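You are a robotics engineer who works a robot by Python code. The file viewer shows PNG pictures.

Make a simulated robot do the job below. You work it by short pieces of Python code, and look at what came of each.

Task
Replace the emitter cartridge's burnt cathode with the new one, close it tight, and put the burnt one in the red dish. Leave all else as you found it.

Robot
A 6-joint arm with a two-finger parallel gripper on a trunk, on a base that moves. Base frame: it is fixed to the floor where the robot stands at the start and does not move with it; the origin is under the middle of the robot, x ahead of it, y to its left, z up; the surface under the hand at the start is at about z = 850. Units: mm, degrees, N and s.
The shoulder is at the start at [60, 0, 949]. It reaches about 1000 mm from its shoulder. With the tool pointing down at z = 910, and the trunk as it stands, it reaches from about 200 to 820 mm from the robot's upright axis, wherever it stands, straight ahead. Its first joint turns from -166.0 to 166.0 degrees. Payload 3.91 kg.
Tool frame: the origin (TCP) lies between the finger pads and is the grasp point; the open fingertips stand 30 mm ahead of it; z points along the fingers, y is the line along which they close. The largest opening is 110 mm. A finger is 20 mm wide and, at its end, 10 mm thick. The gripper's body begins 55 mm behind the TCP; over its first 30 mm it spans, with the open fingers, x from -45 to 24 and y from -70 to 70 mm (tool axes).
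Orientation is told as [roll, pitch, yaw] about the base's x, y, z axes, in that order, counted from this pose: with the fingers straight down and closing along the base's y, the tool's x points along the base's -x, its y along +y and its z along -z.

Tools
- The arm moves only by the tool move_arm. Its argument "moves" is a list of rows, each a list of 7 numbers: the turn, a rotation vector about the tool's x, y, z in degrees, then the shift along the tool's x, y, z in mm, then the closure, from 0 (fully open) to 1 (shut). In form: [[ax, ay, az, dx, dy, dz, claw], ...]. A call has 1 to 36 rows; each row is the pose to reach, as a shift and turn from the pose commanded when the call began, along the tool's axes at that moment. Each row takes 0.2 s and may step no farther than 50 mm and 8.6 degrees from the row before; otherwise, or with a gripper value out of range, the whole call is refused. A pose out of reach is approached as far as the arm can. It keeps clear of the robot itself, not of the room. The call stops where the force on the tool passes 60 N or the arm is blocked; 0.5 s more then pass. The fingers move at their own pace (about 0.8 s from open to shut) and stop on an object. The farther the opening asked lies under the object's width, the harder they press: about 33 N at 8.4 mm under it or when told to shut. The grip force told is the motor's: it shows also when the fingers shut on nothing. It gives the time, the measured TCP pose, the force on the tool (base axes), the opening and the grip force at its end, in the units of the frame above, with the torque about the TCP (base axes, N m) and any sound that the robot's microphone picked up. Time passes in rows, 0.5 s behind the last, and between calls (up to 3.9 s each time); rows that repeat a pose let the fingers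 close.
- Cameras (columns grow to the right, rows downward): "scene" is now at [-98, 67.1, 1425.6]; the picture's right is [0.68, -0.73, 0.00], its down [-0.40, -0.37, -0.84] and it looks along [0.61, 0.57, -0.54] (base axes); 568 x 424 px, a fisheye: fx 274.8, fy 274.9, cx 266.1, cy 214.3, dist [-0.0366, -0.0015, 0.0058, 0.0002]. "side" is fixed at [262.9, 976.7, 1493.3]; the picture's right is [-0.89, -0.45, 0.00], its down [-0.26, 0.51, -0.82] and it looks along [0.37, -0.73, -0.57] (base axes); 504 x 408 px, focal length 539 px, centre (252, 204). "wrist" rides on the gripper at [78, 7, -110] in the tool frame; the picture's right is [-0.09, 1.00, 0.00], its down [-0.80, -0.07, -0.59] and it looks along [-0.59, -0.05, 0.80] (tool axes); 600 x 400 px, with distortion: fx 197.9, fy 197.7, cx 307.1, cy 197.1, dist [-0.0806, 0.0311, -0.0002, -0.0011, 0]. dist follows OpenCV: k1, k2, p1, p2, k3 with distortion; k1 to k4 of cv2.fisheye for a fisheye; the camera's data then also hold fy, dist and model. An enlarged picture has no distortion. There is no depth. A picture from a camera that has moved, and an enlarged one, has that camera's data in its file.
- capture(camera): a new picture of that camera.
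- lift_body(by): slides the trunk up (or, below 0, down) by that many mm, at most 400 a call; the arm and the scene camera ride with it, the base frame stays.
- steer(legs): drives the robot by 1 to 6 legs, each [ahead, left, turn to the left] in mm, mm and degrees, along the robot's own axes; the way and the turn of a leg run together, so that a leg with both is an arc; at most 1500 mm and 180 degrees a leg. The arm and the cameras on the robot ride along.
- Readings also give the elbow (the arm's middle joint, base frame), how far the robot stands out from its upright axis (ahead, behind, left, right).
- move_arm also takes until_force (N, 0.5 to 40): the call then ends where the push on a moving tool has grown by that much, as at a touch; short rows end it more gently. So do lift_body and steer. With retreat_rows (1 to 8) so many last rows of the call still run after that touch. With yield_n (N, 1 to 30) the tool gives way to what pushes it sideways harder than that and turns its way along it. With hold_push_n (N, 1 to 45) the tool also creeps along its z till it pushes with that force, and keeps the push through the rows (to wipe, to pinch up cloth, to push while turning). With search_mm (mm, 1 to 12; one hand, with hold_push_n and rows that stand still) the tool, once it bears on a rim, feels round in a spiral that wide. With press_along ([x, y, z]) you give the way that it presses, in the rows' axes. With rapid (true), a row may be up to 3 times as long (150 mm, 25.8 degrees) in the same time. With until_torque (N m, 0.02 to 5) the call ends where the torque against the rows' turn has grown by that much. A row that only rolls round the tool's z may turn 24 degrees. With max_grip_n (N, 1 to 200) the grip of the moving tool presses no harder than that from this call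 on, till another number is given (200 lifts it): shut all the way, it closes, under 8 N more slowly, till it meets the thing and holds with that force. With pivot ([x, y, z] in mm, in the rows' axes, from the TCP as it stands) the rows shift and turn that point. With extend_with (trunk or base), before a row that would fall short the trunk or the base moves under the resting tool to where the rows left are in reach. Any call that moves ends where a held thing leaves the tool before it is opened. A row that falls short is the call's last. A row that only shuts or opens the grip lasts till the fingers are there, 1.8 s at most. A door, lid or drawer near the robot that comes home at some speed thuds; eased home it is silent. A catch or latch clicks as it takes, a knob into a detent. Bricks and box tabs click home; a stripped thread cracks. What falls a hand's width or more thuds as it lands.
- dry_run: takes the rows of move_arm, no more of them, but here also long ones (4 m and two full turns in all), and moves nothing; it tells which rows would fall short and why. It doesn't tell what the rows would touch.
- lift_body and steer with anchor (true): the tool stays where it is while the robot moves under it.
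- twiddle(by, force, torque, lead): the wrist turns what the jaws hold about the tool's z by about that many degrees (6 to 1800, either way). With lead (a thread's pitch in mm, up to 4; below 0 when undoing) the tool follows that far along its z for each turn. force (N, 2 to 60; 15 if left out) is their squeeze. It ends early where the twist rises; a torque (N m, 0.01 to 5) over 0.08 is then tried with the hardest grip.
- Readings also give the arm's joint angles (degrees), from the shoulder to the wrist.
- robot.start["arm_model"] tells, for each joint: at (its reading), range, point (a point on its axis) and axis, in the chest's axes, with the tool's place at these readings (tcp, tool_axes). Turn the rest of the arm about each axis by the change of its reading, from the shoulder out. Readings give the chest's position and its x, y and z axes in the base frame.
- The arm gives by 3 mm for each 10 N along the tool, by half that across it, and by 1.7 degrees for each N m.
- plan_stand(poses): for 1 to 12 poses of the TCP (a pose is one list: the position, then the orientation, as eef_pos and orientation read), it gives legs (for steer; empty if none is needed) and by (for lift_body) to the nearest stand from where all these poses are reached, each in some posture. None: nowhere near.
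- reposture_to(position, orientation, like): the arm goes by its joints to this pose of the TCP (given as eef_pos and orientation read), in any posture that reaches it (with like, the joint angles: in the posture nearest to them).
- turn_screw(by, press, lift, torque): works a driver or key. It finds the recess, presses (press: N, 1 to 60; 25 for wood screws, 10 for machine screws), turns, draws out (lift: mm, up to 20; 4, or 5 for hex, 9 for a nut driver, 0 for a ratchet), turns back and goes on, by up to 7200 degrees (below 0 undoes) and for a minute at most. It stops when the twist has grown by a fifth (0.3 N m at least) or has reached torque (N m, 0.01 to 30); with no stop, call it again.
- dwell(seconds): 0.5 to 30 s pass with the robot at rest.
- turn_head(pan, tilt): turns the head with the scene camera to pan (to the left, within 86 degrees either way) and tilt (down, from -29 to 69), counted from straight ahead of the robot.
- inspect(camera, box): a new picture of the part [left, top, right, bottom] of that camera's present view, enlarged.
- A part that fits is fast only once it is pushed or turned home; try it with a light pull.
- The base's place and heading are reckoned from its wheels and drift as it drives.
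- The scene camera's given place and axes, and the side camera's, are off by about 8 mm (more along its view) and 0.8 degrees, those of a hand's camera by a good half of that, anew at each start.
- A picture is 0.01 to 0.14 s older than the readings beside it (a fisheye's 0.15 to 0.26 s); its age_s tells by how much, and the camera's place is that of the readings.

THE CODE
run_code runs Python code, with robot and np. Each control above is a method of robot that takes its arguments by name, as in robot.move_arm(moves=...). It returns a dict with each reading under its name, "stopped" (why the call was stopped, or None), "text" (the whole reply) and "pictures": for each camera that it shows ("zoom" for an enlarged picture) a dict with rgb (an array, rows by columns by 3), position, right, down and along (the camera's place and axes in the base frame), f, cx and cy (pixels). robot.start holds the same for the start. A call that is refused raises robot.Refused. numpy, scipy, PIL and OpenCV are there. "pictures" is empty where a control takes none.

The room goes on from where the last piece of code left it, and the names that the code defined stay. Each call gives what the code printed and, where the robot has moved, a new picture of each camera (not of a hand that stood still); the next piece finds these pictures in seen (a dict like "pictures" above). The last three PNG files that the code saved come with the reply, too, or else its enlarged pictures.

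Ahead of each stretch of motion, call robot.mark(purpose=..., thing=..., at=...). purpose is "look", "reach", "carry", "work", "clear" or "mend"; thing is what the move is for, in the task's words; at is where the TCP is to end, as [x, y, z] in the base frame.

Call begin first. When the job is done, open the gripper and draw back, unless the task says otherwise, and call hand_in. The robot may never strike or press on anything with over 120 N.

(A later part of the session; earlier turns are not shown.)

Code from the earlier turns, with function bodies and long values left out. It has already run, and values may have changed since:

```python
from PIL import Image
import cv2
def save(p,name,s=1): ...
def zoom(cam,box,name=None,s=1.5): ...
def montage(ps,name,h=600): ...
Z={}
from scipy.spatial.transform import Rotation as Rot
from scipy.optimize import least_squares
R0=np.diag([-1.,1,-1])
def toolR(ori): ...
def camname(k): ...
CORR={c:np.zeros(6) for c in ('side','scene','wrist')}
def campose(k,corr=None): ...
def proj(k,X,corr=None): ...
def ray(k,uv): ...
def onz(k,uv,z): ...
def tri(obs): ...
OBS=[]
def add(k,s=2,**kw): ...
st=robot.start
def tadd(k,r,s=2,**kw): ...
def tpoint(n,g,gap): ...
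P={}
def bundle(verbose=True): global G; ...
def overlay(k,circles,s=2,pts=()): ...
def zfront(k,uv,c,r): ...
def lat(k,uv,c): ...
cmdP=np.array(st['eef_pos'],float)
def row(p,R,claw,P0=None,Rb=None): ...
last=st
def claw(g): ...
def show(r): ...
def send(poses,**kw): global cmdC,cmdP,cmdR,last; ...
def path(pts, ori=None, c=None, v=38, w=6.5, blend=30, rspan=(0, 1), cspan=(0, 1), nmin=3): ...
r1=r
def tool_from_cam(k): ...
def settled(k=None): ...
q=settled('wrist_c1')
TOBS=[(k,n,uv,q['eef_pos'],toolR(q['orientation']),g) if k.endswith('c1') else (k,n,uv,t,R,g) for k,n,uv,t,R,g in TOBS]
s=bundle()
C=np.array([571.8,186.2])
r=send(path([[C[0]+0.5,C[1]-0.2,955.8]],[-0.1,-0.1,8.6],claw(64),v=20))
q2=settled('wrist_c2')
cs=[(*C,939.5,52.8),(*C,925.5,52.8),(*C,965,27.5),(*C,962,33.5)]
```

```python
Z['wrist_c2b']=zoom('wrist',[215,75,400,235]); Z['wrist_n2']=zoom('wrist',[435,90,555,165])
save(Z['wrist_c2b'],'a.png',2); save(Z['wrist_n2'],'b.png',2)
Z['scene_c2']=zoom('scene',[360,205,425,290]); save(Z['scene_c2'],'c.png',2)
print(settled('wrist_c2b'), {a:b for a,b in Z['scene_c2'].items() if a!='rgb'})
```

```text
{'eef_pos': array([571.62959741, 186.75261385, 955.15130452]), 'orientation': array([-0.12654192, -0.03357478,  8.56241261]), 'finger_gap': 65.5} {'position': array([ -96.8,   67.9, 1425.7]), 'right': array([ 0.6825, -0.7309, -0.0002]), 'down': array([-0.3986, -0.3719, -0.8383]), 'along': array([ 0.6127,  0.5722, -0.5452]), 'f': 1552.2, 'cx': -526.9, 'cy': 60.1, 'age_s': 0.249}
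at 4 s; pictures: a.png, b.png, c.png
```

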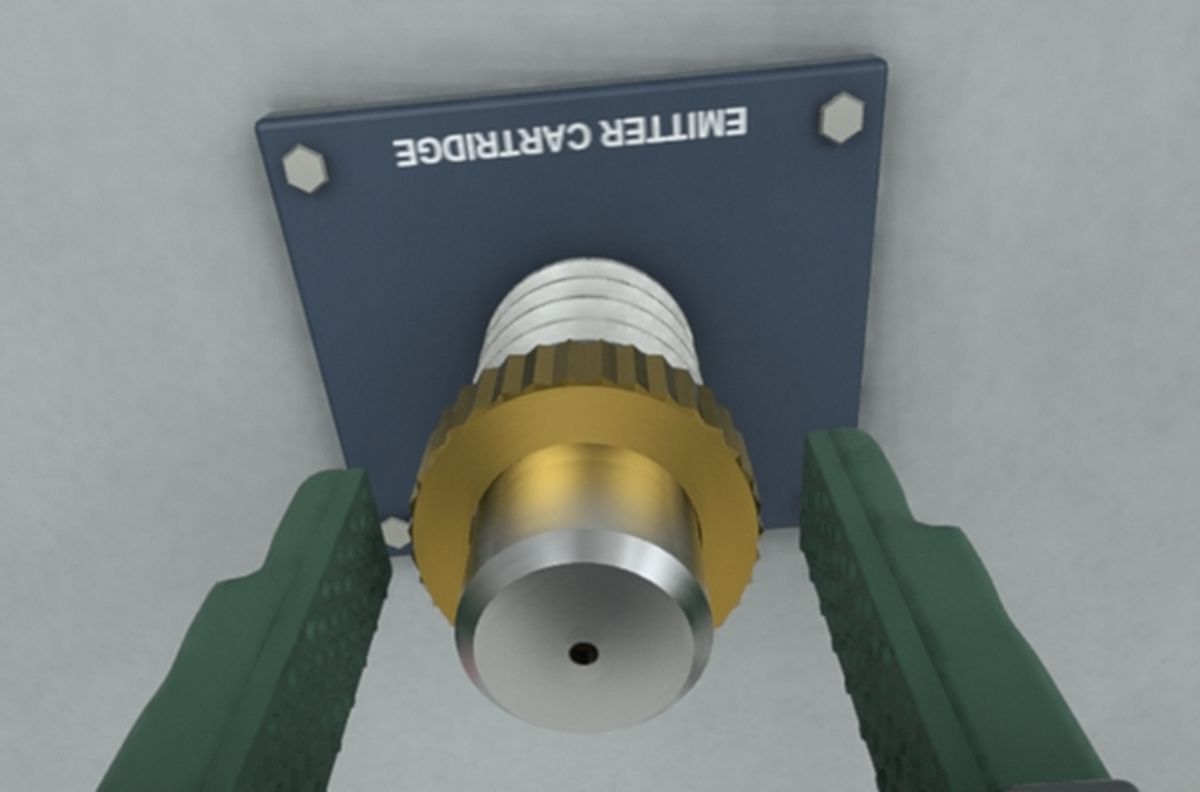

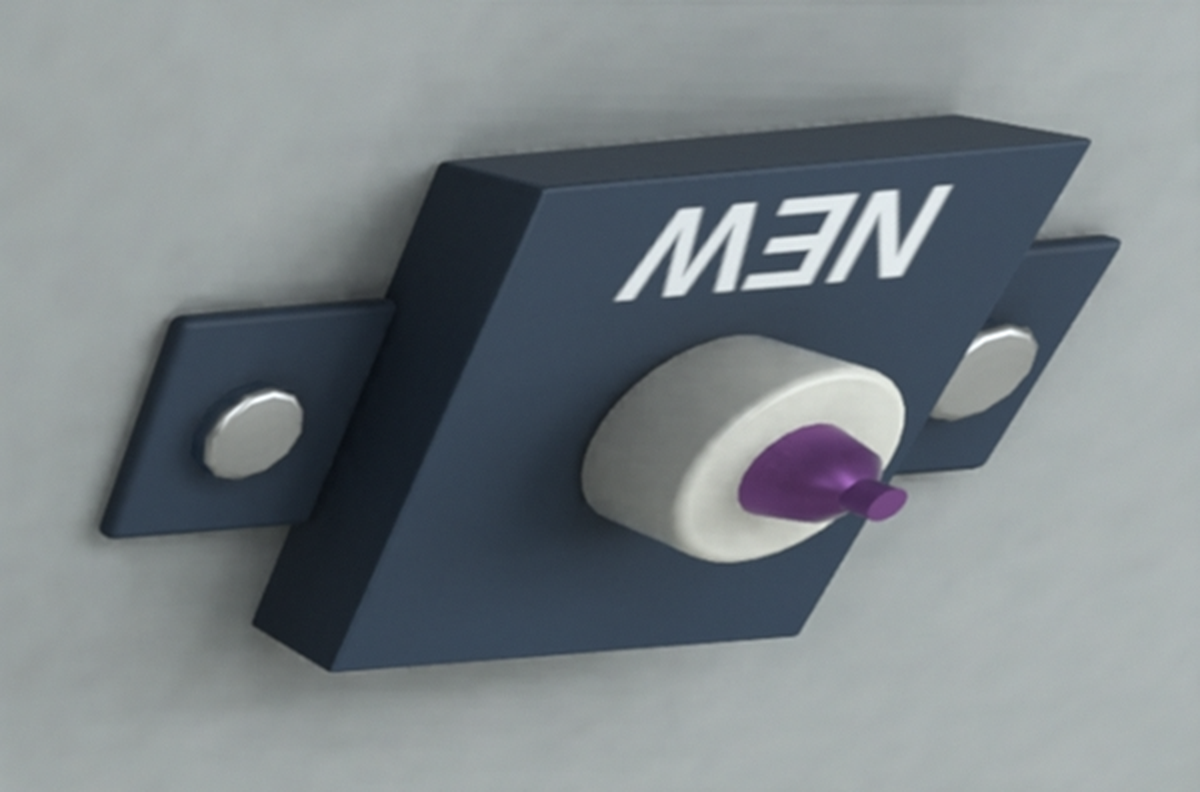

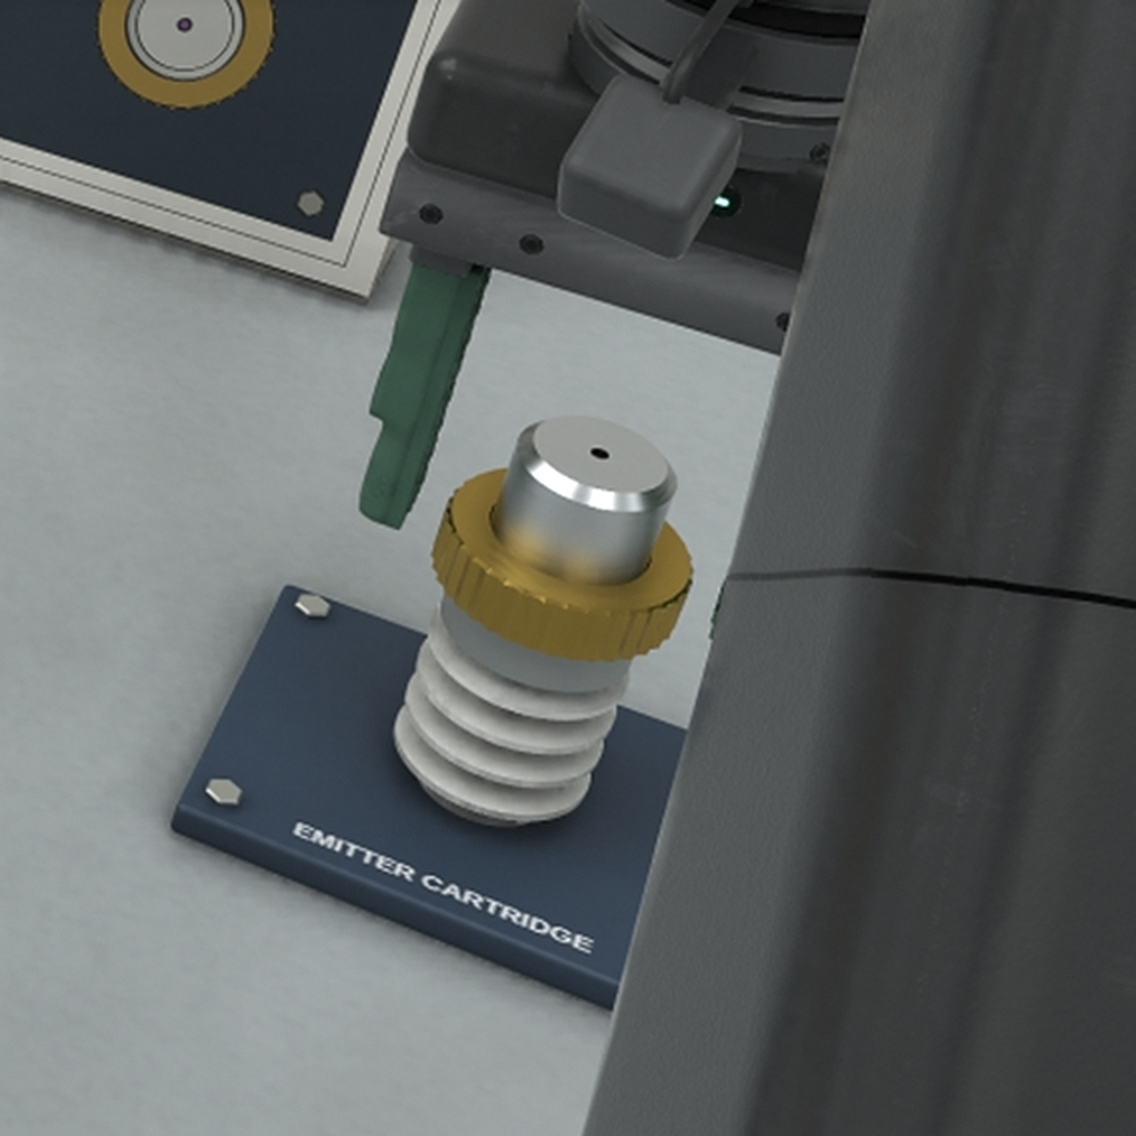

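```python
import re
add('wrist_c2b',NL=(842,117.5),NR=(305.5,168),FR=(397,532),hole=(583.5,653.5))
add('wrist_n2',nNL=(1090,140),nNR=(543,189),nFR=(331,671),nFL=(799,635),sR=(254,434),tip=(887,503))
add('scene_c2',NL=(224,791),FL=(313,605),hole=(599.5,453))
tadd('wrist_c2b',q2,fmp=(365,469),fmm=(393,572),fpp=(807,432),fpm=(799,540))
tadd('side_c2',q2,spo=(591.5,211),spi=(615,162),smi=(671,50),smo=(692,7))
tadd('scene_c2',q2,spo=(431,214),spi=(531,244),smi=(786,321),fpp=(399,530))
def stn(k):
    m=re.search(r'\d+',k); return int(m.group()) if m else 0
CORR={c:np.r_[CORR[c][:6],0] for c in CORR}; SN={}; STP={0:np.array(st['eef_pos'])}
def stp(k):
    if stn(k) not in STP: STP[stn(k)]=tool_from_cam(k)[0]
    return STP[stn(k)]
for k in Z:
    if camname(k)=='wrist' and k!='wrist_tmp': stp(k)
def rv(a): return cv2.Rodrigues(np.radians(np.asarray(a,float)))[0]
def campose(k,corr=None,sn=None):
    p=Z[k]; cn=camname(k); c=(corr or CORR)[cn]; sn=SN if sn is None else sn
    if '_R' not in p:
        U,_,Vt=np.linalg.svd(np.array([p['right'],p['down'],p['along']]).T); p['_R']=U@Vt
    R=p['_R']; o=np.array(p['position'])+R@c[3:6]; R=R@rv(c[:3])
    e=sn.get((cn,stn(k)))
    if e is not None:
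        D=rv(e[:3]); t=stp(k) if cn=='wrist' else o
        o=t+e[3:]+D@(o-t); R=D@R
    return o,R
def proj(k,X,corr=None,sn=None):
    o,R=campose(k,corr,sn); v=(np.asarray(X,float)-o)@R; p=Z[k]; f=p['f']*(1+(corr or CORR)[camname(k)][6]/100)
    return np.stack([p['cx']+f*v[...,0]/v[...,2],p['cy']+f*v[...,1]/v[...,2]],-1)
def ray(k,uv):
    o,R=campose(k); p=Z[k]; f=p['f']*(1+CORR[camname(k)][6]/100); d=R@np.array([(uv[0]-p['cx'])/f,(uv[1]-p['cy'])/f,1]); return o,d/np.linalg.norm(d)
def bundle(verbose=True):
    global G
    names=sorted({n for _,n,_ in OBS})
    for n in names:
        if n not in P: P[n]=tri([(k,uv) for k,m,uv in OBS if m==n])
    cams=list(CORR)
    sk=sorted({(camname(k),stn(k)) for k,*_ in OBS+TOBS if camname(k)!='side'}|{('wrist',stn(k)) for k,*_ in TOBS})
    x0=np.concatenate([CORR[c] for c in cams]+[G]+[P[n] for n in names]+[SN.get(k,np.zeros(6)) for k in sk]); a=28; b=a+3*len(names)
    def unpack(x):
        return {c:x[7*i:7*i+7] for i,c in enumerate(cams)},x[21:28],{n:x[a+3*i:a+3+3*i] for i,n in enumerate(names)},{k:x[b+6*i:b+6*i+6] for i,k in enumerate(sk)}
    def res(x):
        co,g,pp,sn=unpack(x); r=[]
        for k,n,uv in OBS:
            d=np.linalg.norm(pp[n]-Z[k]['position']); sg=np.hypot(0.5,(0.15 if n[0]=='n' else 0.06)*Z[k]['f']/d)
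            r+=list((proj(k,pp[n],co,sn)-uv)/sg)
        for k,n,uv,t,R,gap in TOBS:
            e=sn[('wrist',stn(k))]
            r+=list((proj(k,t+e[3:]+rv(e[:3])@R@tpoint(n,g,gap),co,sn)-uv)/(1.5 if n[0]=='f' else 0.7))
        for c in cams:
            s=0.6 if c=='wrist' else 1
            r+=list(co[c][:3]/(0.6*s))+list(co[c][3:6]/(np.array([5,5,12])*s))+[co[c][6]/1.0]
        for k in sk: r+=list(sn[k][:3]/0.1)+list(sn[k][3:]/0.7)
        r+=[(g[4]-10)/0.7,(g[5]-30)/0.5,g[6]/0.7]
        m=(pp['NL']+pp['NR']+pp['FL']+pp['FR'])/4; m2=(pp['nNL']+pp['nNR']+pp['nFL']+pp['nFR'])/4
        r+=[(pp[n][2]-m[2])/0.1 for n in ('NL','NR','FL','FR')]+list((pp['hole'][:2]-m[:2])/0.4)+[(pp[n][2]-m2[2])/0.15 for n in ('nNL','nNR','nFL','nFR')]
        return np.array(r)
    s=least_squares(res,x0,method='lm'); co,G,pp,sn=unpack(s.x)
    CORR.update(co); P.update(pp); SN.update(sn)
    if verbose:
        print('rms',np.sqrt(np.mean(s.fun**2)),'max',np.abs(s.fun).max())
        for c in cams: print(c,CORR[c].round(2))
        print('G',G.round(2))
        for n in names: print(n,P[n].round(2))
        for k in sk: print(k,SN[k].round(2))
    return s
s=bundle(); print('centre',(P['NL']+P['NR']+P['FL']+P['FR'])/4,'tool',STP[2]+SN[('wrist',2)][3:],'cmd',cmdP,'tool1',STP[1]+SN[('wrist',1)][3:])
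```

```text
rms 0.96302524373515 max 4.827590032109082
side [-0.13 -0.18  0.    5.   -1.94 -3.82 -1.27]
scene [ 0.18 -0.23  0.11 -5.12  4.03 13.75  0.53]
wrist [ 0.2   0.1   0.02  1.13 -3.73  9.73  0.53]
G [ 23.22  25.18  45.84 -64.38   9.65  29.87   0.73]
FL [606.06 242.59 859.26]
FR [621.4  141.6  859.24]
NL [524.49 230.33 859.26]
NR [539.84 129.16 859.34]
hole [573.01 185.81 961.64]
nFL [563.87 412.26 861.32]
nFR [571.35 363.22 861.18]
nNL [514.66 404.66 861.33]
nNR [522.16 355.76 861.28]
sL [537.48 420.76 853.16]
sR [548.68 347.26 852.93]
tip [542.94 383.92 884.59]
('scene', 0) [-0.02  0.08  0.01 -0.39 -0.19  2.33]
('scene', 2) [ 0.03 -0.08 -0.01  0.32  0.26 -2.42]
('wrist', 0) [ 0.14 -0.1   0.02 -0.51  0.24 -0.28]
('wrist', 1) [-0.04  0.02  0.01  0.37  0.2  -1.06]
('wrist', 2) [-0.09  0.07 -0.01  0.3  -0.46  1.4 ]
centre [572.94861671 185.91902571 859.27596802] tool [571.92611239 186.29533831 956.54817076] cmd [572.3 186.  955.8] tool1 [ 571.21709392  185.13402376 1008.16700918]
at 4 s; pictures: none, as the robot has not moved
```

```python
def resid():
    out={}
    for k,n,uv in OBS: out.setdefault(k,[]).append(f"{n}{(proj(k,P[n])-uv).round(1)}")
    for k,n,uv,t,R,gap in TOBS:
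        e=SN[('wrist',stn(k))]; out.setdefault(k,[]).append(f"{n}{(proj(k,t+e[3:]+rv(e[:3])@R@tpoint(n,G,gap))-uv).round(1)}")
    for k in out: print(k,round(Z[k]['f']),' '.join(out[k]))
resid()
Z['scene_c2b']=zoom('scene',[360,232,416,290]); montage([Z['scene_c'],Z['scene_c2b']],'a.png',852)
print({a:b for a,b in Z['scene_c2b'].items() if a!='rgb'})
```

```text
scene_c 2037 NL[0.4 0.3] NR[-0.2  0.6] FL[-0.1  0.4] FR[ 0.3 -0.2] hole[ 0.  -0.1]
wrist_c 1043 NL[ 0.2 -0.3] NR[-0.2 -0. ] FR[0.1 0. ] hole[0.2 0.4]
side_c 2444 NL[0.2 0.4] NR[-0.4  0.1] FR[0.6 0. ] FL[0.5 0.6] hole[-0.4  1.2]
scene_n 2119 nNL[-0.1 -1.3] nNR[-0.5  0.1] nFR[ 0.1 -0.5] nFL[-0.4 -0.2] sL[-0.1  0.3] sR[-0.2  0.5] tip[0.3 0.2]
wrist_n 1467 nNL[-0.1 -0.8] nNR[-0.2 -0.1] nFR[-0.1  0.2] nFL[-0.4 -0.1] sL[-0.1  0.3] sR[0.2 0.2] tip[0.5 0.1]
side_n 3667 nNL[-0.9 -0.1] nNR[-0.4 -0.6] nFR[-0.  -0.4] nFL[-0.1 -0. ] sL[0.7 0.3] sR[ 0.1 -0.1] tip[ 0. -0.]
wrist_c1 588 NL[-0.1  0.1] NR[-0.5 -0.2] FR[0.1 0.3] FL[-0.2  0.1] hole[-0.  -0.1] fmp[-0.5 -0.5] fmm[-0.7 -0. ] fpp[ 0.7 -0.3] fpm[ 0.7 -1.3]
wrist_n1 1144 nNL[-0.4 -0.1] nNR[ 0.1 -0.3] nFR[ 0.1 -0.2] nFL[0.  0.1] sL[0.2 0.5] sR[-0.1 -0.2] tip[ 0.2 -0.1]
wrist_c2b 472 NL[ 0.1 -0.1] NR[0.6 0.4] FR[0.2 0. ] hole[-0.2 -1.7] fmp[ 0.5 -0.7] fmm[-0.1 -0.3] fpp[-0.8  0.5] fpm[0.6 0.9]
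wrist_n2 923 nNL[-0.2 -0.5] nNR[-0.1  0.2] nFR[ 0.1 -0.2] nFL[-0.  -0.2] sR[0.1 0.3] tip[-0.4  0. ]
scene_c2 1552 NL[ 0.3 -1.1] FL[ 0.5 -1.3] hole[ 1.4 -2.5] spo[-1.5  2.6] spi[-1.4  2.7] smi[-0.6  3. ] fpp[-0.9  3.1]
wrist_f 354 fmp[ 0.5 -0.7] fmm[0.2 0.1] fpp[-0.2 -0.3] fpm[-0.8  2.1] smo[ 0.1 -0.1] smi[0.1 0.3] spi[0.2 0.7] spo[-0.2  0.8]
side_f 2933 fmm[ 0.4 -0.9] fmp[-1.6 -0. ] spo[0.5 0.6] spi[0.  0.3]
scene_f 1010 fpp[ 0.6 -1.1] fmp[-2.3 -1.1] spo[ 1.  -0.7] spi[ 0.6 -0.6] smi[-0.7 -0.4]
side_c1 2316 fmp[-0.5 -1.3] spo[-0.  -0.4] spi[ 0.6 -0.1] smi[ 0.1 -0.2] smo[ 0.3 -0.2]
side_c2 2316 spo[-0.9 -0.1] spi[-0.5 -0.3] smi[-0.5 -1.2] smo[-0.1 -1.7]
{'position': array([ -96.8,   67.9, 1425.7]), 'right': array([ 0.6825, -0.7309, -0.0002]), 'down': array([-0.3986, -0.3719, -0.8383]), 'along': array([ 0.6127,  0.5722, -0.5452]), 'f': 2036.7, 'cx': -729.5, 'cy': -112.3, 'age_s': 0.249}
at 4 s; pictures: a.png
```

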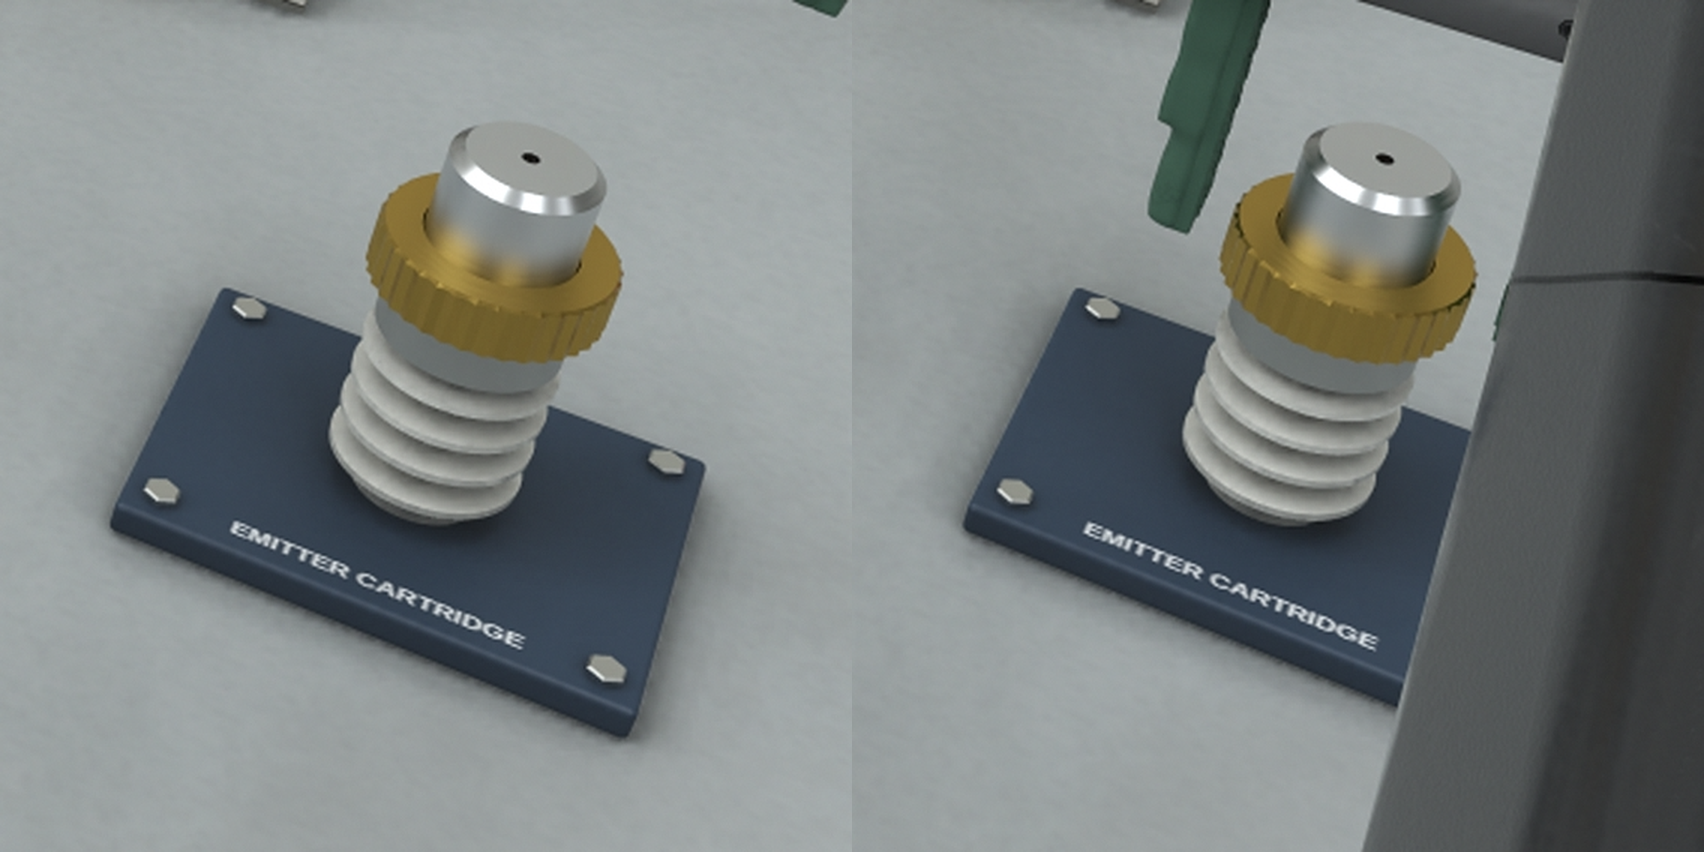

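```python
print(onz('scene_c2',np.array((599.5,453))/2,962),onz('scene_c2b',np.array((1385-852,158.5))/1.5,962))
print(onz('wrist_c2',np.array((581.5,604.5))/2,962),onz('wrist_c2b',np.array((583.5,653.5))/2,962))
for k in ('scene_c','scene_c2','scene_f','scene_n'): print(k,[Z[k].get(a) for a in ('f','fy','cx','cy','dist','model')])
import inspect as _i
SIG=dict(t=1.5,r=0.15,f=1.0,g=0.5)
def bundle(verbose=True):
    global G
    names=sorted({n for _,n,_ in OBS})
    for n in names:
        if n not in P: P[n]=tri([(k,uv) for k,m,uv in OBS if m==n])
    cams=list(CORR)
    sk=sorted({(camname(k),stn(k)) for k,*_ in OBS+TOBS if camname(k)!='side'}|{('wrist',stn(k)) for k,*_ in TOBS})
    x0=np.concatenate([CORR[c] for c in cams]+[G]+[P[n] for n in names]+[SN.get(k,np.zeros(6)) for k in sk]); a=28; b=a+3*len(names)
    def unpack(x):
        return {c:x[7*i:7*i+7] for i,c in enumerate(cams)},x[21:28],{n:x[a+3*i:a+3+3*i] for i,n in enumerate(names)},{k:x[b+6*i:b+6*i+6] for i,k in enumerate(sk)}
    def res(x):
        co,g,pp,sn=unpack(x); r=[]
        for k,n,uv in OBS:
            d=np.linalg.norm(pp[n]-Z[k]['position']); sg=np.hypot(0.5,(0.15 if n[0]=='n' else 0.06)*Z[k]['f']/d)
            r+=list((proj(k,pp[n],co,sn)-uv)/sg)
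        for k,n,uv,t,R,gap in TOBS:
            e=sn[('wrist',stn(k))]
            r+=list((proj(k,t+e[3:]+rv(e[:3])@R@tpoint(n,g,gap),co,sn)-uv)/(1.5 if n[0]=='f' else 0.7))
        for c in cams:
            s=0.6 if c=='wrist' else 1
            r+=list(co[c][:3]/(0.6*s))+list(co[c][3:6]/(np.array([5,5,12])*s))+[co[c][6]/SIG['f']]
        for k in sk: r+=list(sn[k][:3]/SIG['r'])+list(sn[k][3:]/SIG['t'])
        r+=[(g[4]-10)/0.7,(g[5]-30)/SIG['g'],g[6]/0.7]
        m=(pp['NL']+pp['NR']+pp['FL']+pp['FR'])/4; m2=(pp['nNL']+pp['nNR']+pp['nFL']+pp['nFR'])/4
        r+=[(pp[n][2]-m[2])/0.1 for n in ('NL','NR','FL','FR')]+list((pp['hole'][:2]-m[:2])/0.4)+[(pp[n][2]-m2[2])/0.15 for n in ('nNL','nNR','nFL','nFR')]
        return np.array(r)
    s=least_squares(res,x0,method='lm'); co,G,pp,sn=unpack(s.x)
    CORR.update(co); P.update(pp); SN.update(sn)
    if verbose:
        print('rms',np.sqrt(np.mean(s.fun**2)),'max',np.abs(s.fun).max())
        for c in cams: print(c,CORR[c].round(2))
        print('G',G.round(2))
        for n in names: print(n,P[n].round(2))
        for k in sk: print(k,SN[k].round(2))
    return s
s=bundle(); resid(); print('centre',(P['NL']+P['NR']+P['FL']+P['FR'])/4,'tool',STP[2]+SN[('wrist',2)][3:],'cmd',cmdP,'tool1',STP[1]+SN[('wrist',1)][3:])
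```

```text
[570.19316465 185.55164428 962.        ] [570.44177453 185.58608037 962.        ]
[573.26025665 185.94072593 962.        ] [573.28919001 185.89701565 962.        ]
scene_c [2036.7, None, -729.5, -112.3, None, None]
scene_c2 [1552.2, None, -526.9, 60.1, None, None]
scene_f [1010.3, None, -565.7, 254.5, None, None]
scene_n [2118.9, None, -245.1, 19.6, None, None]
rms 0.8577697373866651 max 5.075942416405518
side [-0.07 -0.14  0.04  4.48 -1.36 -4.48 -1.  ]
scene [ 0.3  -0.23  0.05 -3.53  5.78 17.89  0.22]
wrist [ 0.16  0.09  0.04  1.14 -3.85 10.1   0.47]
G [ 23.28  25.08  45.69 -64.18   9.63  29.84   0.63]
FL [606.24 242.28 859.8 ]
FR [621.43 141.47 859.77]
NL [524.78 230.08 859.78]
NR [540.02 129.12 859.86]
hole [573.12 185.67 961.9 ]
nFL [564.19 411.75 861.66]
nFR [571.63 362.78 861.54]
nNL [515.06 404.19 861.64]
nNR [522.53 355.35 861.61]
sL [537.86 420.26 853.49]
sR [548.99 346.84 853.32]
tip [543.27 383.47 884.88]
('scene', 0) [-0.04  0.22  0.01 -0.6  -0.09  4.74]
('scene', 2) [ 0.06 -0.23  0.    0.34  0.28 -5.33]
('wrist', 0) [ 0.11 -0.1  -0.01 -0.33  0.5  -0.27]
('wrist', 1) [-0.05  0.03 -0.    0.51  0.08 -0.88]
('wrist', 2) [-0.09  0.06 -0.02  0.41 -0.58  1.64]
scene_c 2037 NL[0.4 0.1] NR[-0.2  0.5] FL[-0.   0.1] FR[ 0.2 -0.3] hole[-0.2  0.1]
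wrist_c 1043 NL[ 0.2 -0.2] NR[-0.1 -0. ] FR[ 0.2 -0.1] hole[0.1 0.3]
side_c 2444 NL[0.2 0.2] NR[-0.4  0.1] FR[0.6 0.1] FL[0.4 0.4] hole[-0.4  1.2]
scene_n 2119 nNL[ 0.  -1.3] nNR[-0.5  0.1] nFR[ 0.1 -0.4] nFL[-0.4 -0.2] sL[0.  0.3] sR[-0.2  0.5] tip[0.3 0.3]
wrist_n 1467 nNL[-0.1 -0.8] nNR[-0.3 -0.1] nFR[-0.1  0.1] nFL[-0.4 -0.1] sL[-0.1  0.3] sR[0.1 0.2] tip[0.4 0.1]
side_n 3667 nNL[-0.9 -0.1] nNR[-0.4 -0.6] nFR[-0.1 -0.3] nFL[-0.2  0. ] sL[0.7 0.3] sR[ 0.1 -0.1] tip[ 0. -0.]
wrist_c1 588 NL[-0.2  0.1] NR[-0.6 -0.2] FR[0.1 0.3] FL[-0.2  0.2] hole[ 0.  -0.2] fmp[-0.4 -0.4] fmm[-0.5 -0. ] fpp[ 0.7 -0.4] fpm[ 0.7 -1.4]
wrist_n1 1144 nNL[-0.4 -0.1] nNR[ 0.1 -0.3] nFR[ 0.1 -0.2] nFL[0.  0.1] sL[0.2 0.5] sR[-0.1 -0.2] tip[ 0.2 -0.1]
wrist_c2b 472 NL[ 0.1 -0. ] NR[0.5 0.4] FR[0.1 0. ] hole[-0.2 -1.5] fmp[ 0.6 -0.7] fmm[ 0.  -0.3] fpp[-0.9  0.5] fpm[0.6 0.8]
wrist_n2 923 nNL[-0.1 -0.4] nNR[0.  0.2] nFR[ 0.1 -0.2] nFL[-0.  -0.2] sR[0.1 0.3] tip[-0.3  0.1]
scene_c2 1552 NL[-0.1 -0.6] FL[ 0.1 -0.6] hole[ 1.6 -2.6] spo[-1.4  1.9] spi[-1.2  2. ] smi[-0.   2.3] fpp[-1.1  3.3]
wrist_f 354 fmp[ 0.5 -0.7] fmm[0.3 0.1] fpp[-0.1 -0.3] fpm[-0.7  2. ] smo[ 0.1 -0.1] smi[0.2 0.3] spi[0.1 0.6] spo[-0.2  0.7]
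side_f 2933 fmm[ 0.4 -1.2] fmp[-1.7 -0.3] spo[0.5 0.6] spi[-0.   0.3]
scene_f 1010 fpp[ 0.3 -0.9] fmp[-1.9 -0.7] spo[ 0.8 -0.4] spi[ 0.5 -0.4] smi[-0.6 -0.2]
side_c1 2316 fmp[-0.6 -1.3] spo[ 0.  -0.5] spi[ 0.6 -0.1] smi[ 0.  -0.1] smo[ 0.2 -0.1]
side_c2 2316 spo[-0.7 -0.1] spi[-0.3 -0.2] smi[-0.4 -1. ] smo[-0.1 -1.5]
centre [573.11521485 185.73632702 859.80127768] tool [572.04130544 186.16879271 956.79046058] cmd [572.3 186.  955.8] tool1 [ 571.3571094   185.00940636 1008.33850786]
at 4 s; pictures: none, as the robot has not moved
```

```python
TOBS=[t for t in TOBS if t[0]!='scene_c2']
SIG=dict(t=0.6,r=0.1,f=0.7,g=0.5)
s=bundle(); resid(); print('centre',(P['NL']+P['NR']+P['FL']+P['FR'])/4,'tool',STP[2]+SN[('wrist',2)][3:],'cmd',cmdP,'tool1',STP[1]+SN[('wrist',1)][3:])
```

```text
rms 0.5029368990192375 max 1.9242383874397788
side [ 0.01 -0.03 -0.05  2.99  0.24 -7.84 -0.66]
scene [ 0.1  -0.42  0.19 -3.66  1.18 14.89 -0.21]
wrist [ 0.14  0.1   0.04  1.14 -3.78  9.83  0.07]
G [ 23.3   25.22  45.93 -64.42   9.7   29.88   0.84]
FL [605.6  242.49 860.14]
FR [620.85 141.48 860.09]
NL [524.09 230.26 860.12]
NR [539.38 129.12 860.17]
hole [572.52 185.72 962.56]
nFL [563.41 412.35 862.04]
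nFR [570.89 363.27 861.89]
nNL [514.27 404.72 861.96]
nNR [521.76 355.77 861.92]
sL [537.04 420.83 853.85]
sR [548.23 347.26 853.66]
tip [542.55 384.   885.18]
('scene', 0) [-0.    0.    0.01  0.    0.04 -0.01]
('scene', 2) [ 0.01  0.    0.   -0.02  0.01 -0.03]
('wrist', 0) [ 0.02 -0.03 -0.02 -0.42  0.42  0.04]
('wrist', 1) [-0.05  0.04  0.02  0.33  0.13 -1.06]
('wrist', 2) [ 0.02 -0.    0.03  0.15 -0.6   1.05]
scene_c 2037 NL[ 0.4 -0.1] NR[-0.2  0.4] FL[-0.1  0. ] FR[ 0.2 -0.4] hole[-0.1 -0.1]
wrist_c 1043 NL[0.2 0. ] NR[0.3 0.1] FR[ 0.4 -0.3] hole[0.1 0.1]
side_c 2444 NL[0.3 0.2] NR[-0.4  0.3] FR[ 0.4 -0.1] FL[0.1 0.3] hole[0.1 0.1]
scene_n 2119 nNL[ 0.2 -1.2] nNR[-0.4  0.2] nFR[ 0.1 -0.5] nFL[-0.4 -0.2] sL[0.2 0.3] sR[-0.2  0.4] tip[0.3 0.5]
wrist_n 1467 nNL[-0.2 -0.7] nNR[-0.5  0. ] nFR[-0.1  0.1] nFL[-0.1 -0.2] sL[-0.   0.3] sR[0.  0.3] tip[0.3 0. ]
side_n 3667 nNL[-0.8  0. ] nNR[-0.3 -0.5] nFR[-0.3 -0.4] nFL[-0.4 -0.1] sL[0.7 0.4] sR[ 0.  -0.1] tip[-0.  -0.1]
wrist_c1 588 NL[-0.1  0.2] NR[-0.5 -0.2] FR[0.1 0.2] FL[-0.3  0.2] hole[-0.1 -0. ] fmp[-0.5 -0.6] fmm[-0.5 -0.1] fpp[ 0.5 -0.6] fpm[ 0.4 -1.5]
wrist_n1 1144 nNL[-0.4 -0. ] nNR[ 0.  -0.2] nFR[ 0.1 -0.3] nFL[0.1 0.1] sL[0.2 0.5] sR[-0.1 -0.2] tip[ 0.2 -0.1]
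wrist_c2b 472 NL[ 0.2 -0. ] NR[-0.1  0.3] FR[-0.3  0.2] hole[-0.  0.] fmp[ 0.5 -0.8] fmm[-0.1 -0.3] fpp[-0.9  0.4] fpm[0.5 0.7]
wrist_n2 923 nNL[ 0.1 -0.4] nNR[0.4 0.2] nFR[ 0.  -0.3] nFL[-0.3 -0.3] sR[0.2 0.2] tip[-0.2  0.2]
scene_c2 1552 NL[-0.  0.] FL[ 0.  -0.1] hole[-0.   0.1]
wrist_f 354 fmp[ 0.7 -0.8] fmm[0.5 0.1] fpp[-0.4 -0.4] fpm[-1.1  2. ] smo[ 0.1 -0.5] smi[ 0.2 -0.1] spi[0.1 0.2] spo[-0.1  0.3]
side_f 2933 fmm[ 0.1 -1.2] fmp[-1.6 -0.3] spo[0.2 0.4] spi[-0.2  0. ]
scene_f 1010 fpp[-0.1 -0.2] fmp[-1.1 -0. ] spo[ 0.2 -0.1] spi[ 0.1 -0.1] smi[-0.1  0. ]
side_c1 2316 fmp[-0.9 -0.9] spo[ 0.1 -0.5] spi[ 0.7 -0.2] smi[ 0.1 -0.2] smo[ 0.3 -0.3]
side_c2 2316 spo[-0.4  0.6] spi[-0.   0.4] smi[-0.2 -0.2] smo[ 0.1 -0.7]
centre [572.47920165 185.83508485 860.13024084] tool [571.78439073 186.14814286 956.2008399 ] cmd [572.3 186.  955.8] tool1 [ 571.1763448   185.06490248 1008.16210455]
at 4 s; pictures: none, as the robot has not moved
```

```python
C=np.array([572.5,185.8]); N=np.array([542.6,384.0])
robot.mark(purpose='work',thing="emitter cartridge's ring nut",at=[572.5,185.8,960])
p=np.array([*C,955.5])
poses=[(p,toolR([0,0,8.6]),claw(60))]+[(p,toolR([0,0,8.6]),1.0)]+[(p,toolR([0,0,8.6+a]),1.0) for a in (2,4,6)]
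r=send(poses); print(r['text'])
```

```text
time_s: 5.7
eef_pos: [572.9, 184.8, 957.0]
orientation: [-0.2, 0.1, 14.0]
wrist_force: [0.0, -1.6, -0.1]
moment: [0.05, -0.07, -0.31]
finger_gap: 52.3
gripper_force: 32.3
joint angles: [-26.7, 36.4, 0.0, 72.3, -0.2, 71.3, 12.8]
elbow: [254.0, 94.9, 1324.8]
joints allow a turn about the tool's z of: [160.0, -180.0]
trunk travel left (down, up): [-364.0, 176.0]
robot x, y, heading: [2.1, -2.0, -0.1]
stands out: [621.0, 280.0, 295.0, 280.0]
chest position: [1.4, 0.6, 948.6]
chest axes: [[1.0, 0.0001, -0.0012], [-0.0001, 1.0, -0.0007], [0.0012, 0.0007, 1.0]]
head pan, tilt: [43.0, 33.0]
at 6 s; pictures: scene, wrist, side
```

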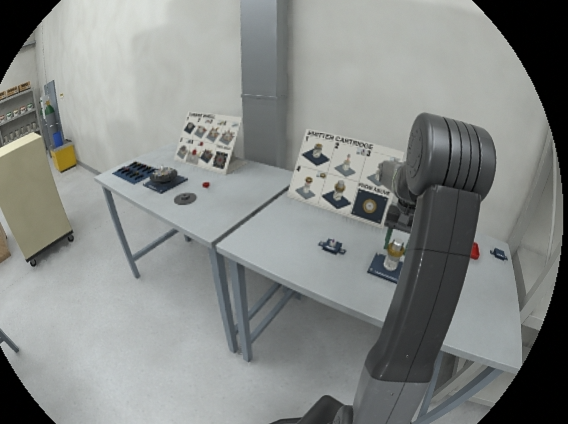

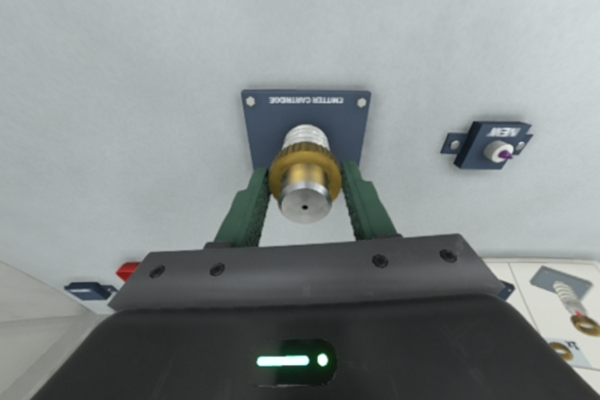

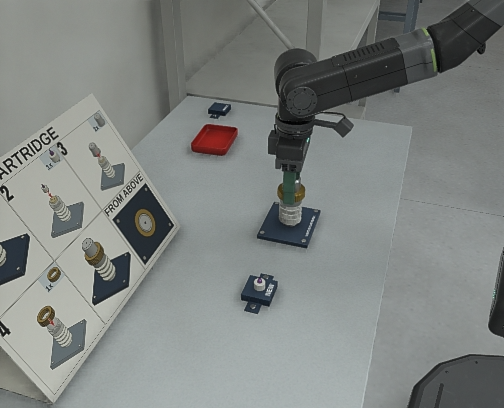

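```python
Z['wrist_c3']=zoom('wrist',[225,100,390,240]); Z['side_c3']=zoom('side',[245,165,335,255])
r=robot.twiddle(by=-360,force=25,torque=1.0,lead=-2.0); last=r; print(r['text'])
Z['wrist_c4']=zoom('wrist',[225,100,390,240]); Z['side_c4']=zoom('side',[245,165,335,255])
montage([Z['wrist_c2'],Z['wrist_c3'],Z['wrist_c4']],'a.png',440); montage([Z['side_c'],Z['side_c3'],Z['side_c4']],'b.png',540)
```

```text
time_s: 23.6
eef_pos: [574.6, 184.2, 959.9]
orientation: [-0.3, 0.3, 14.8]
wrist_force: [-0.9, 0.3, 0.4]
mean force: [-0.83, -0.47, -2.59]
moment: [0.02, 0.02, -0.01]
finger_gap: 66.6
gripper_force: 0.0
joint angles: [-26.7, 36.5, 0.0, 71.7, -0.3, 72.2, 12.0]
elbow: [254.0, 94.9, 1324.8]
trunk travel left (down, up): [-364.0, 176.0]
robot x, y, heading: [2.1, -2.0, -0.1]
stands out: [623.0, 280.0, 296.0, 280.0]
chest position: [1.4, 0.6, 948.7]
chest axes: [[1.0, 0.0, -0.0011], [0.0, 1.0, -0.0008], [0.0011, 0.0008, 1.0]]
head pan, tilt: [43.0, 33.0]
fingers rolled: -360.0
strokes: 4
at 24 s; pictures: scene, wrist, side, a.png
```

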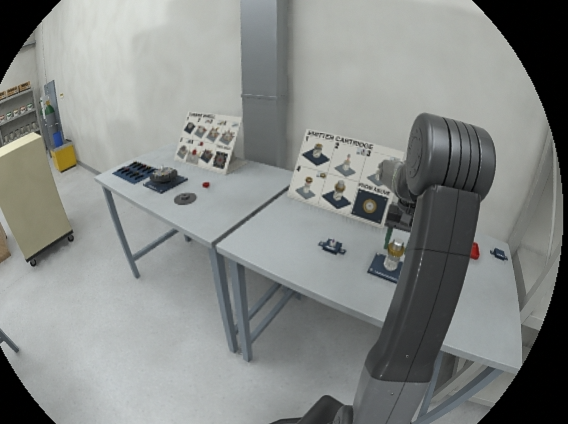

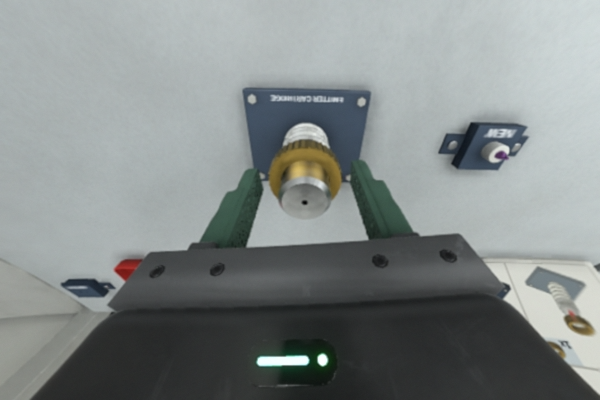

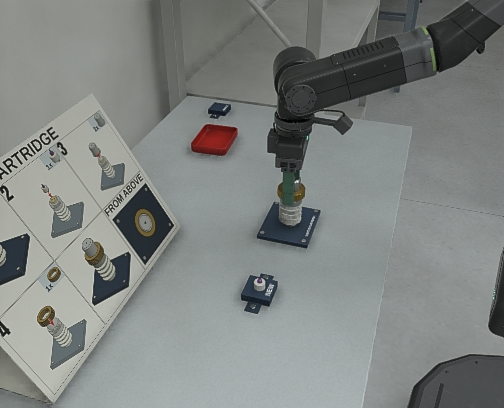

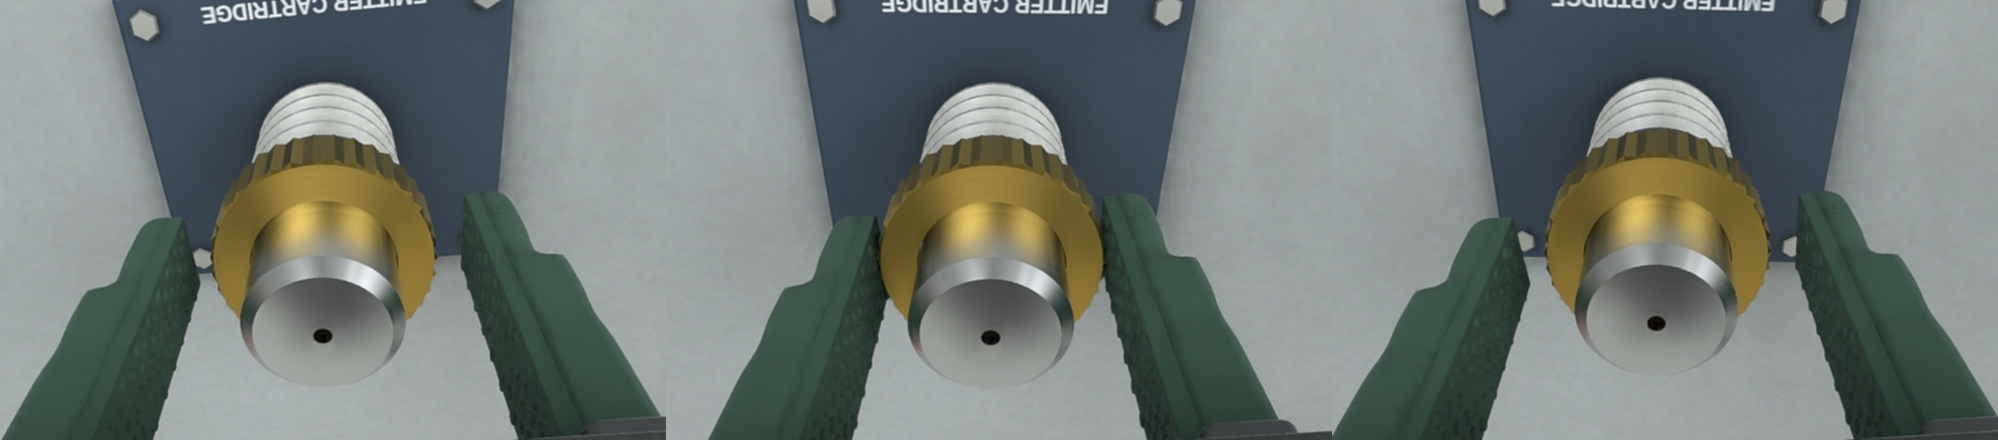

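```python
def crop(k,box,s=6):
    a=Z[k]['rgb'][box[1]:box[3],box[0]:box[2]]; return np.array(Image.fromarray(a).resize((a.shape[1]*s,a.shape[0]*s),Image.BICUBIC))
montage([crop(k,(185,70,335,200),4) for k in ('side_c','side_c3','side_c4')],'a.png',520)
def gold(k):
    a=Z[k]['rgb'].astype(float); return np.clip(((a[...,0]-a[...,2])/(a.sum(2)+1)-0.03)/0.25,0,1)
for k in ('side_c','side_c3','side_c4'):
    g=gold(k); print(k,[round(140+g[140:200,x0:x0+8].sum(0).mean(),2) for x0 in (275,285,295,305)])
print('px per mm',proj('side_c',[C[0]-18,C[1]+19,923])-proj('side_c',[C[0]-18,C[1]+19,924]))
Z['wrist_c4b']=zoom('wrist',[215,75,400,235]); save(Z['wrist_c4b'],'b.png',2); print(settled('wrist_c4b'),settled('wrist_c3'))
```

```text
side_c [np.float64(167.09), np.float64(164.78), np.float64(160.91), np.float64(153.51)]
side_c3 [np.float64(167.59), np.float64(164.94), np.float64(160.7), np.float64(153.87)]
side_c4 [np.float64(165.68), np.float64(162.82), np.float64(158.14), np.float64(151.26)]
px per mm [-0.11433272  1.98117385]
{'eef_pos': array([573.66612924, 186.4669407 , 958.42134496]), 'orientation': array([-0.30295902,  0.23436396, 14.65018149]), 'finger_gap': 66.6} {'eef_pos': array([571.46057058, 185.42922677, 955.84389042]), 'orientation': array([-0.15838248, -0.09040156, 13.93681181]), 'finger_gap': 66.6}
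at 24 s; pictures: a.png, b.png
```

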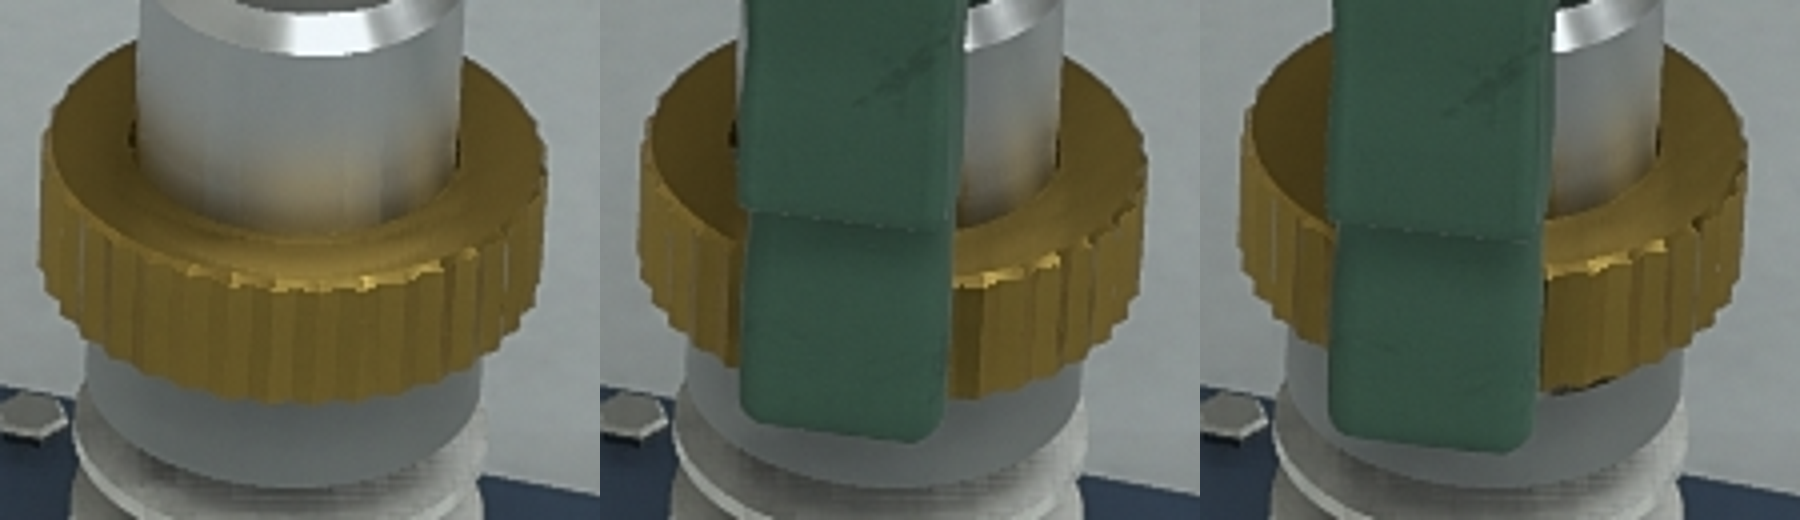

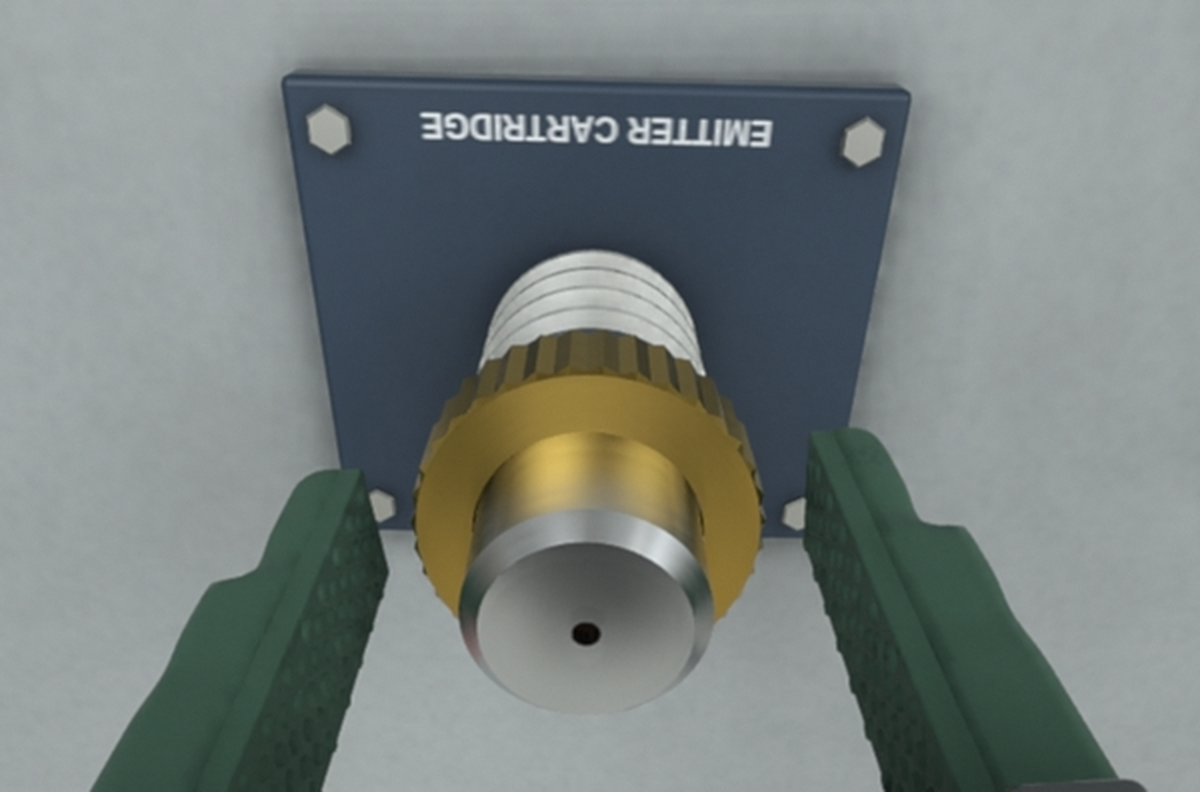

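```python
def localize(k,s=2,**kw):
    key=('wrist',stn(k)); stp(k)
    def res(e):
        r=[]
        for n,uv in kw.items(): r+=list((proj(k,P[n],None,{key:e})-np.array(uv)/s)/0.4)
        return np.r_[r,e[:3]/0.08,e[3:]/1.0]
    so=least_squares(res,np.zeros(6)); SN[key]=so.x
    t,o=tool_from_cam(k); R=rv(so.x[:3])@toolR(o)
    print('loc',k,'tool',(t+so.x[3:]).round(2),'ori',Rot.from_matrix(R@R0).as_euler('xyz',degrees=True).round(2),'tips',(t+so.x[3:]+R[:,2]*30).round(2),'noise',so.x.round(2),'maxres',np.abs(so.fun).max().round(2))
    return t+so.x[3:],R
t4,R4=localize('wrist_c4b',NL=(863.5,142),NR=(329.5,129),hole=(586.5,634))
for k,uv in (('wrist_c2b',(586,385)),('wrist_c4b',(592,374))): print(k,zfront(k,uv,C,25.3))
for k,uv in (('wrist_c2b',(586,444)),('wrist_c4b',(592,432))): print(k,zfront(k,uv,C,17.5))
for k in ('side_c','side_c3','side_c4'):
    g=gold(k); g=np.clip(g/0.6,0,1); print(k,[round(float((g[70:200,x0:x0+6].mean(1)*np.arange(70,200)).sum()/g[70:200,x0:x0+6].mean(1).sum()),2) for x0 in (200,208,303,310)])
```

```text
loc wrist_c4b tool [572.96 185.89 958.77] ori [-0.31  0.23 14.7 ] tips [572.88 185.71 928.77] noise [-0.01 -0.    0.05 -0.71 -0.57  0.35] maxres 0.71
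wrist_c2b 936.7410062264619
wrist_c4b 938.2495738547759
wrist_c2b 938.5580166715156
wrist_c4b 939.6904691947823
side_c [120.6, 120.57, 122.62, 122.3]
side_c3 [120.53, 120.56, 122.64, 122.61]
side_c4 [117.53, 117.64, 119.65, 119.57]
at 24 s; pictures: none, as the robot has not moved
```

```python
cmdP=np.array([*C,957.5]); cmdR=toolR([0,0,14.6]); cmdC=claw(66)
def roll(p0,p1,y0,y1,c0,c1=None,step=22):
    c1=c0 if c1 is None else c1
    n=int(np.ceil(abs(y1-y0)/step))+2
    w=np.ones(n); w[0]=w[-1]=0.35
    if n>4: w[1]=w[-2]=0.7
    u=np.cumsum(w)/w.sum()
    return [(np.array(p0)+(np.array(p1)-np.array(p0))*t,toolR([0,0,y0+(y1-y0)*t]),c0+(c1-c0)*t) for t in u]
pa=np.array([*C,956.5])
r=send(roll(cmdP,pa,14.6,-130,cmdC,claw(61))+[(pa,toolR([0,0,-130]),1.0)],max_grip_n=20); show(r)
pb=pa+[0,0,1.3+0.8]
r=send(roll(pa,pb,-130,185,1.0)); print(r['text']); turned=366+315
```

```text
{'stopped': None, 'time_s': 26.7, 'eef_pos': [573.1, 184.4, 958.5], 'orientation': [-0.1, 0.0, -129.7], 'wrist_force': [-0.3, 1.1, 0.2], 'moment': [0.01, 0.02, 0.03], 'finger_gap': 51.9, 'gripper_force': 19.9, 'joint angles': [-26.6, 36.4, 0.0, 72.0, 0.0, 71.7, 156.3], 'chest position': [1.3, 0.6, 948.6]}
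time_s: 30.5
eef_pos: [573.4, 184.8, 960.0]
orientation: [0.2, -0.1, -174.9]
wrist_force: [-1.8, -0.2, -0.5]
moment: [0.06, -0.04, -0.05]
finger_gap: 51.7
gripper_force: 19.7
joint angles: [-26.7, 36.3, 0.0, 71.9, -0.1, 71.9, -158.5]
elbow: [250.3, 96.6, 1325.3]
joints allow a turn about the tool's z of: [330.0, -10.0]
trunk travel left (down, up): [-364.0, 176.0]
robot x, y, heading: [2.1, -2.0, -0.1]
stands out: [676.0, 280.0, 295.0, 280.0]
chest position: [1.3, 0.6, 948.6]
chest axes: [[1.0, 0.0001, -0.001], [-0.0001, 1.0, -0.0007], [0.001, 0.0007, 1.0]]
head pan, tilt: [43.0, 33.0]
at 30 s; pictures: scene, wrist, side
```

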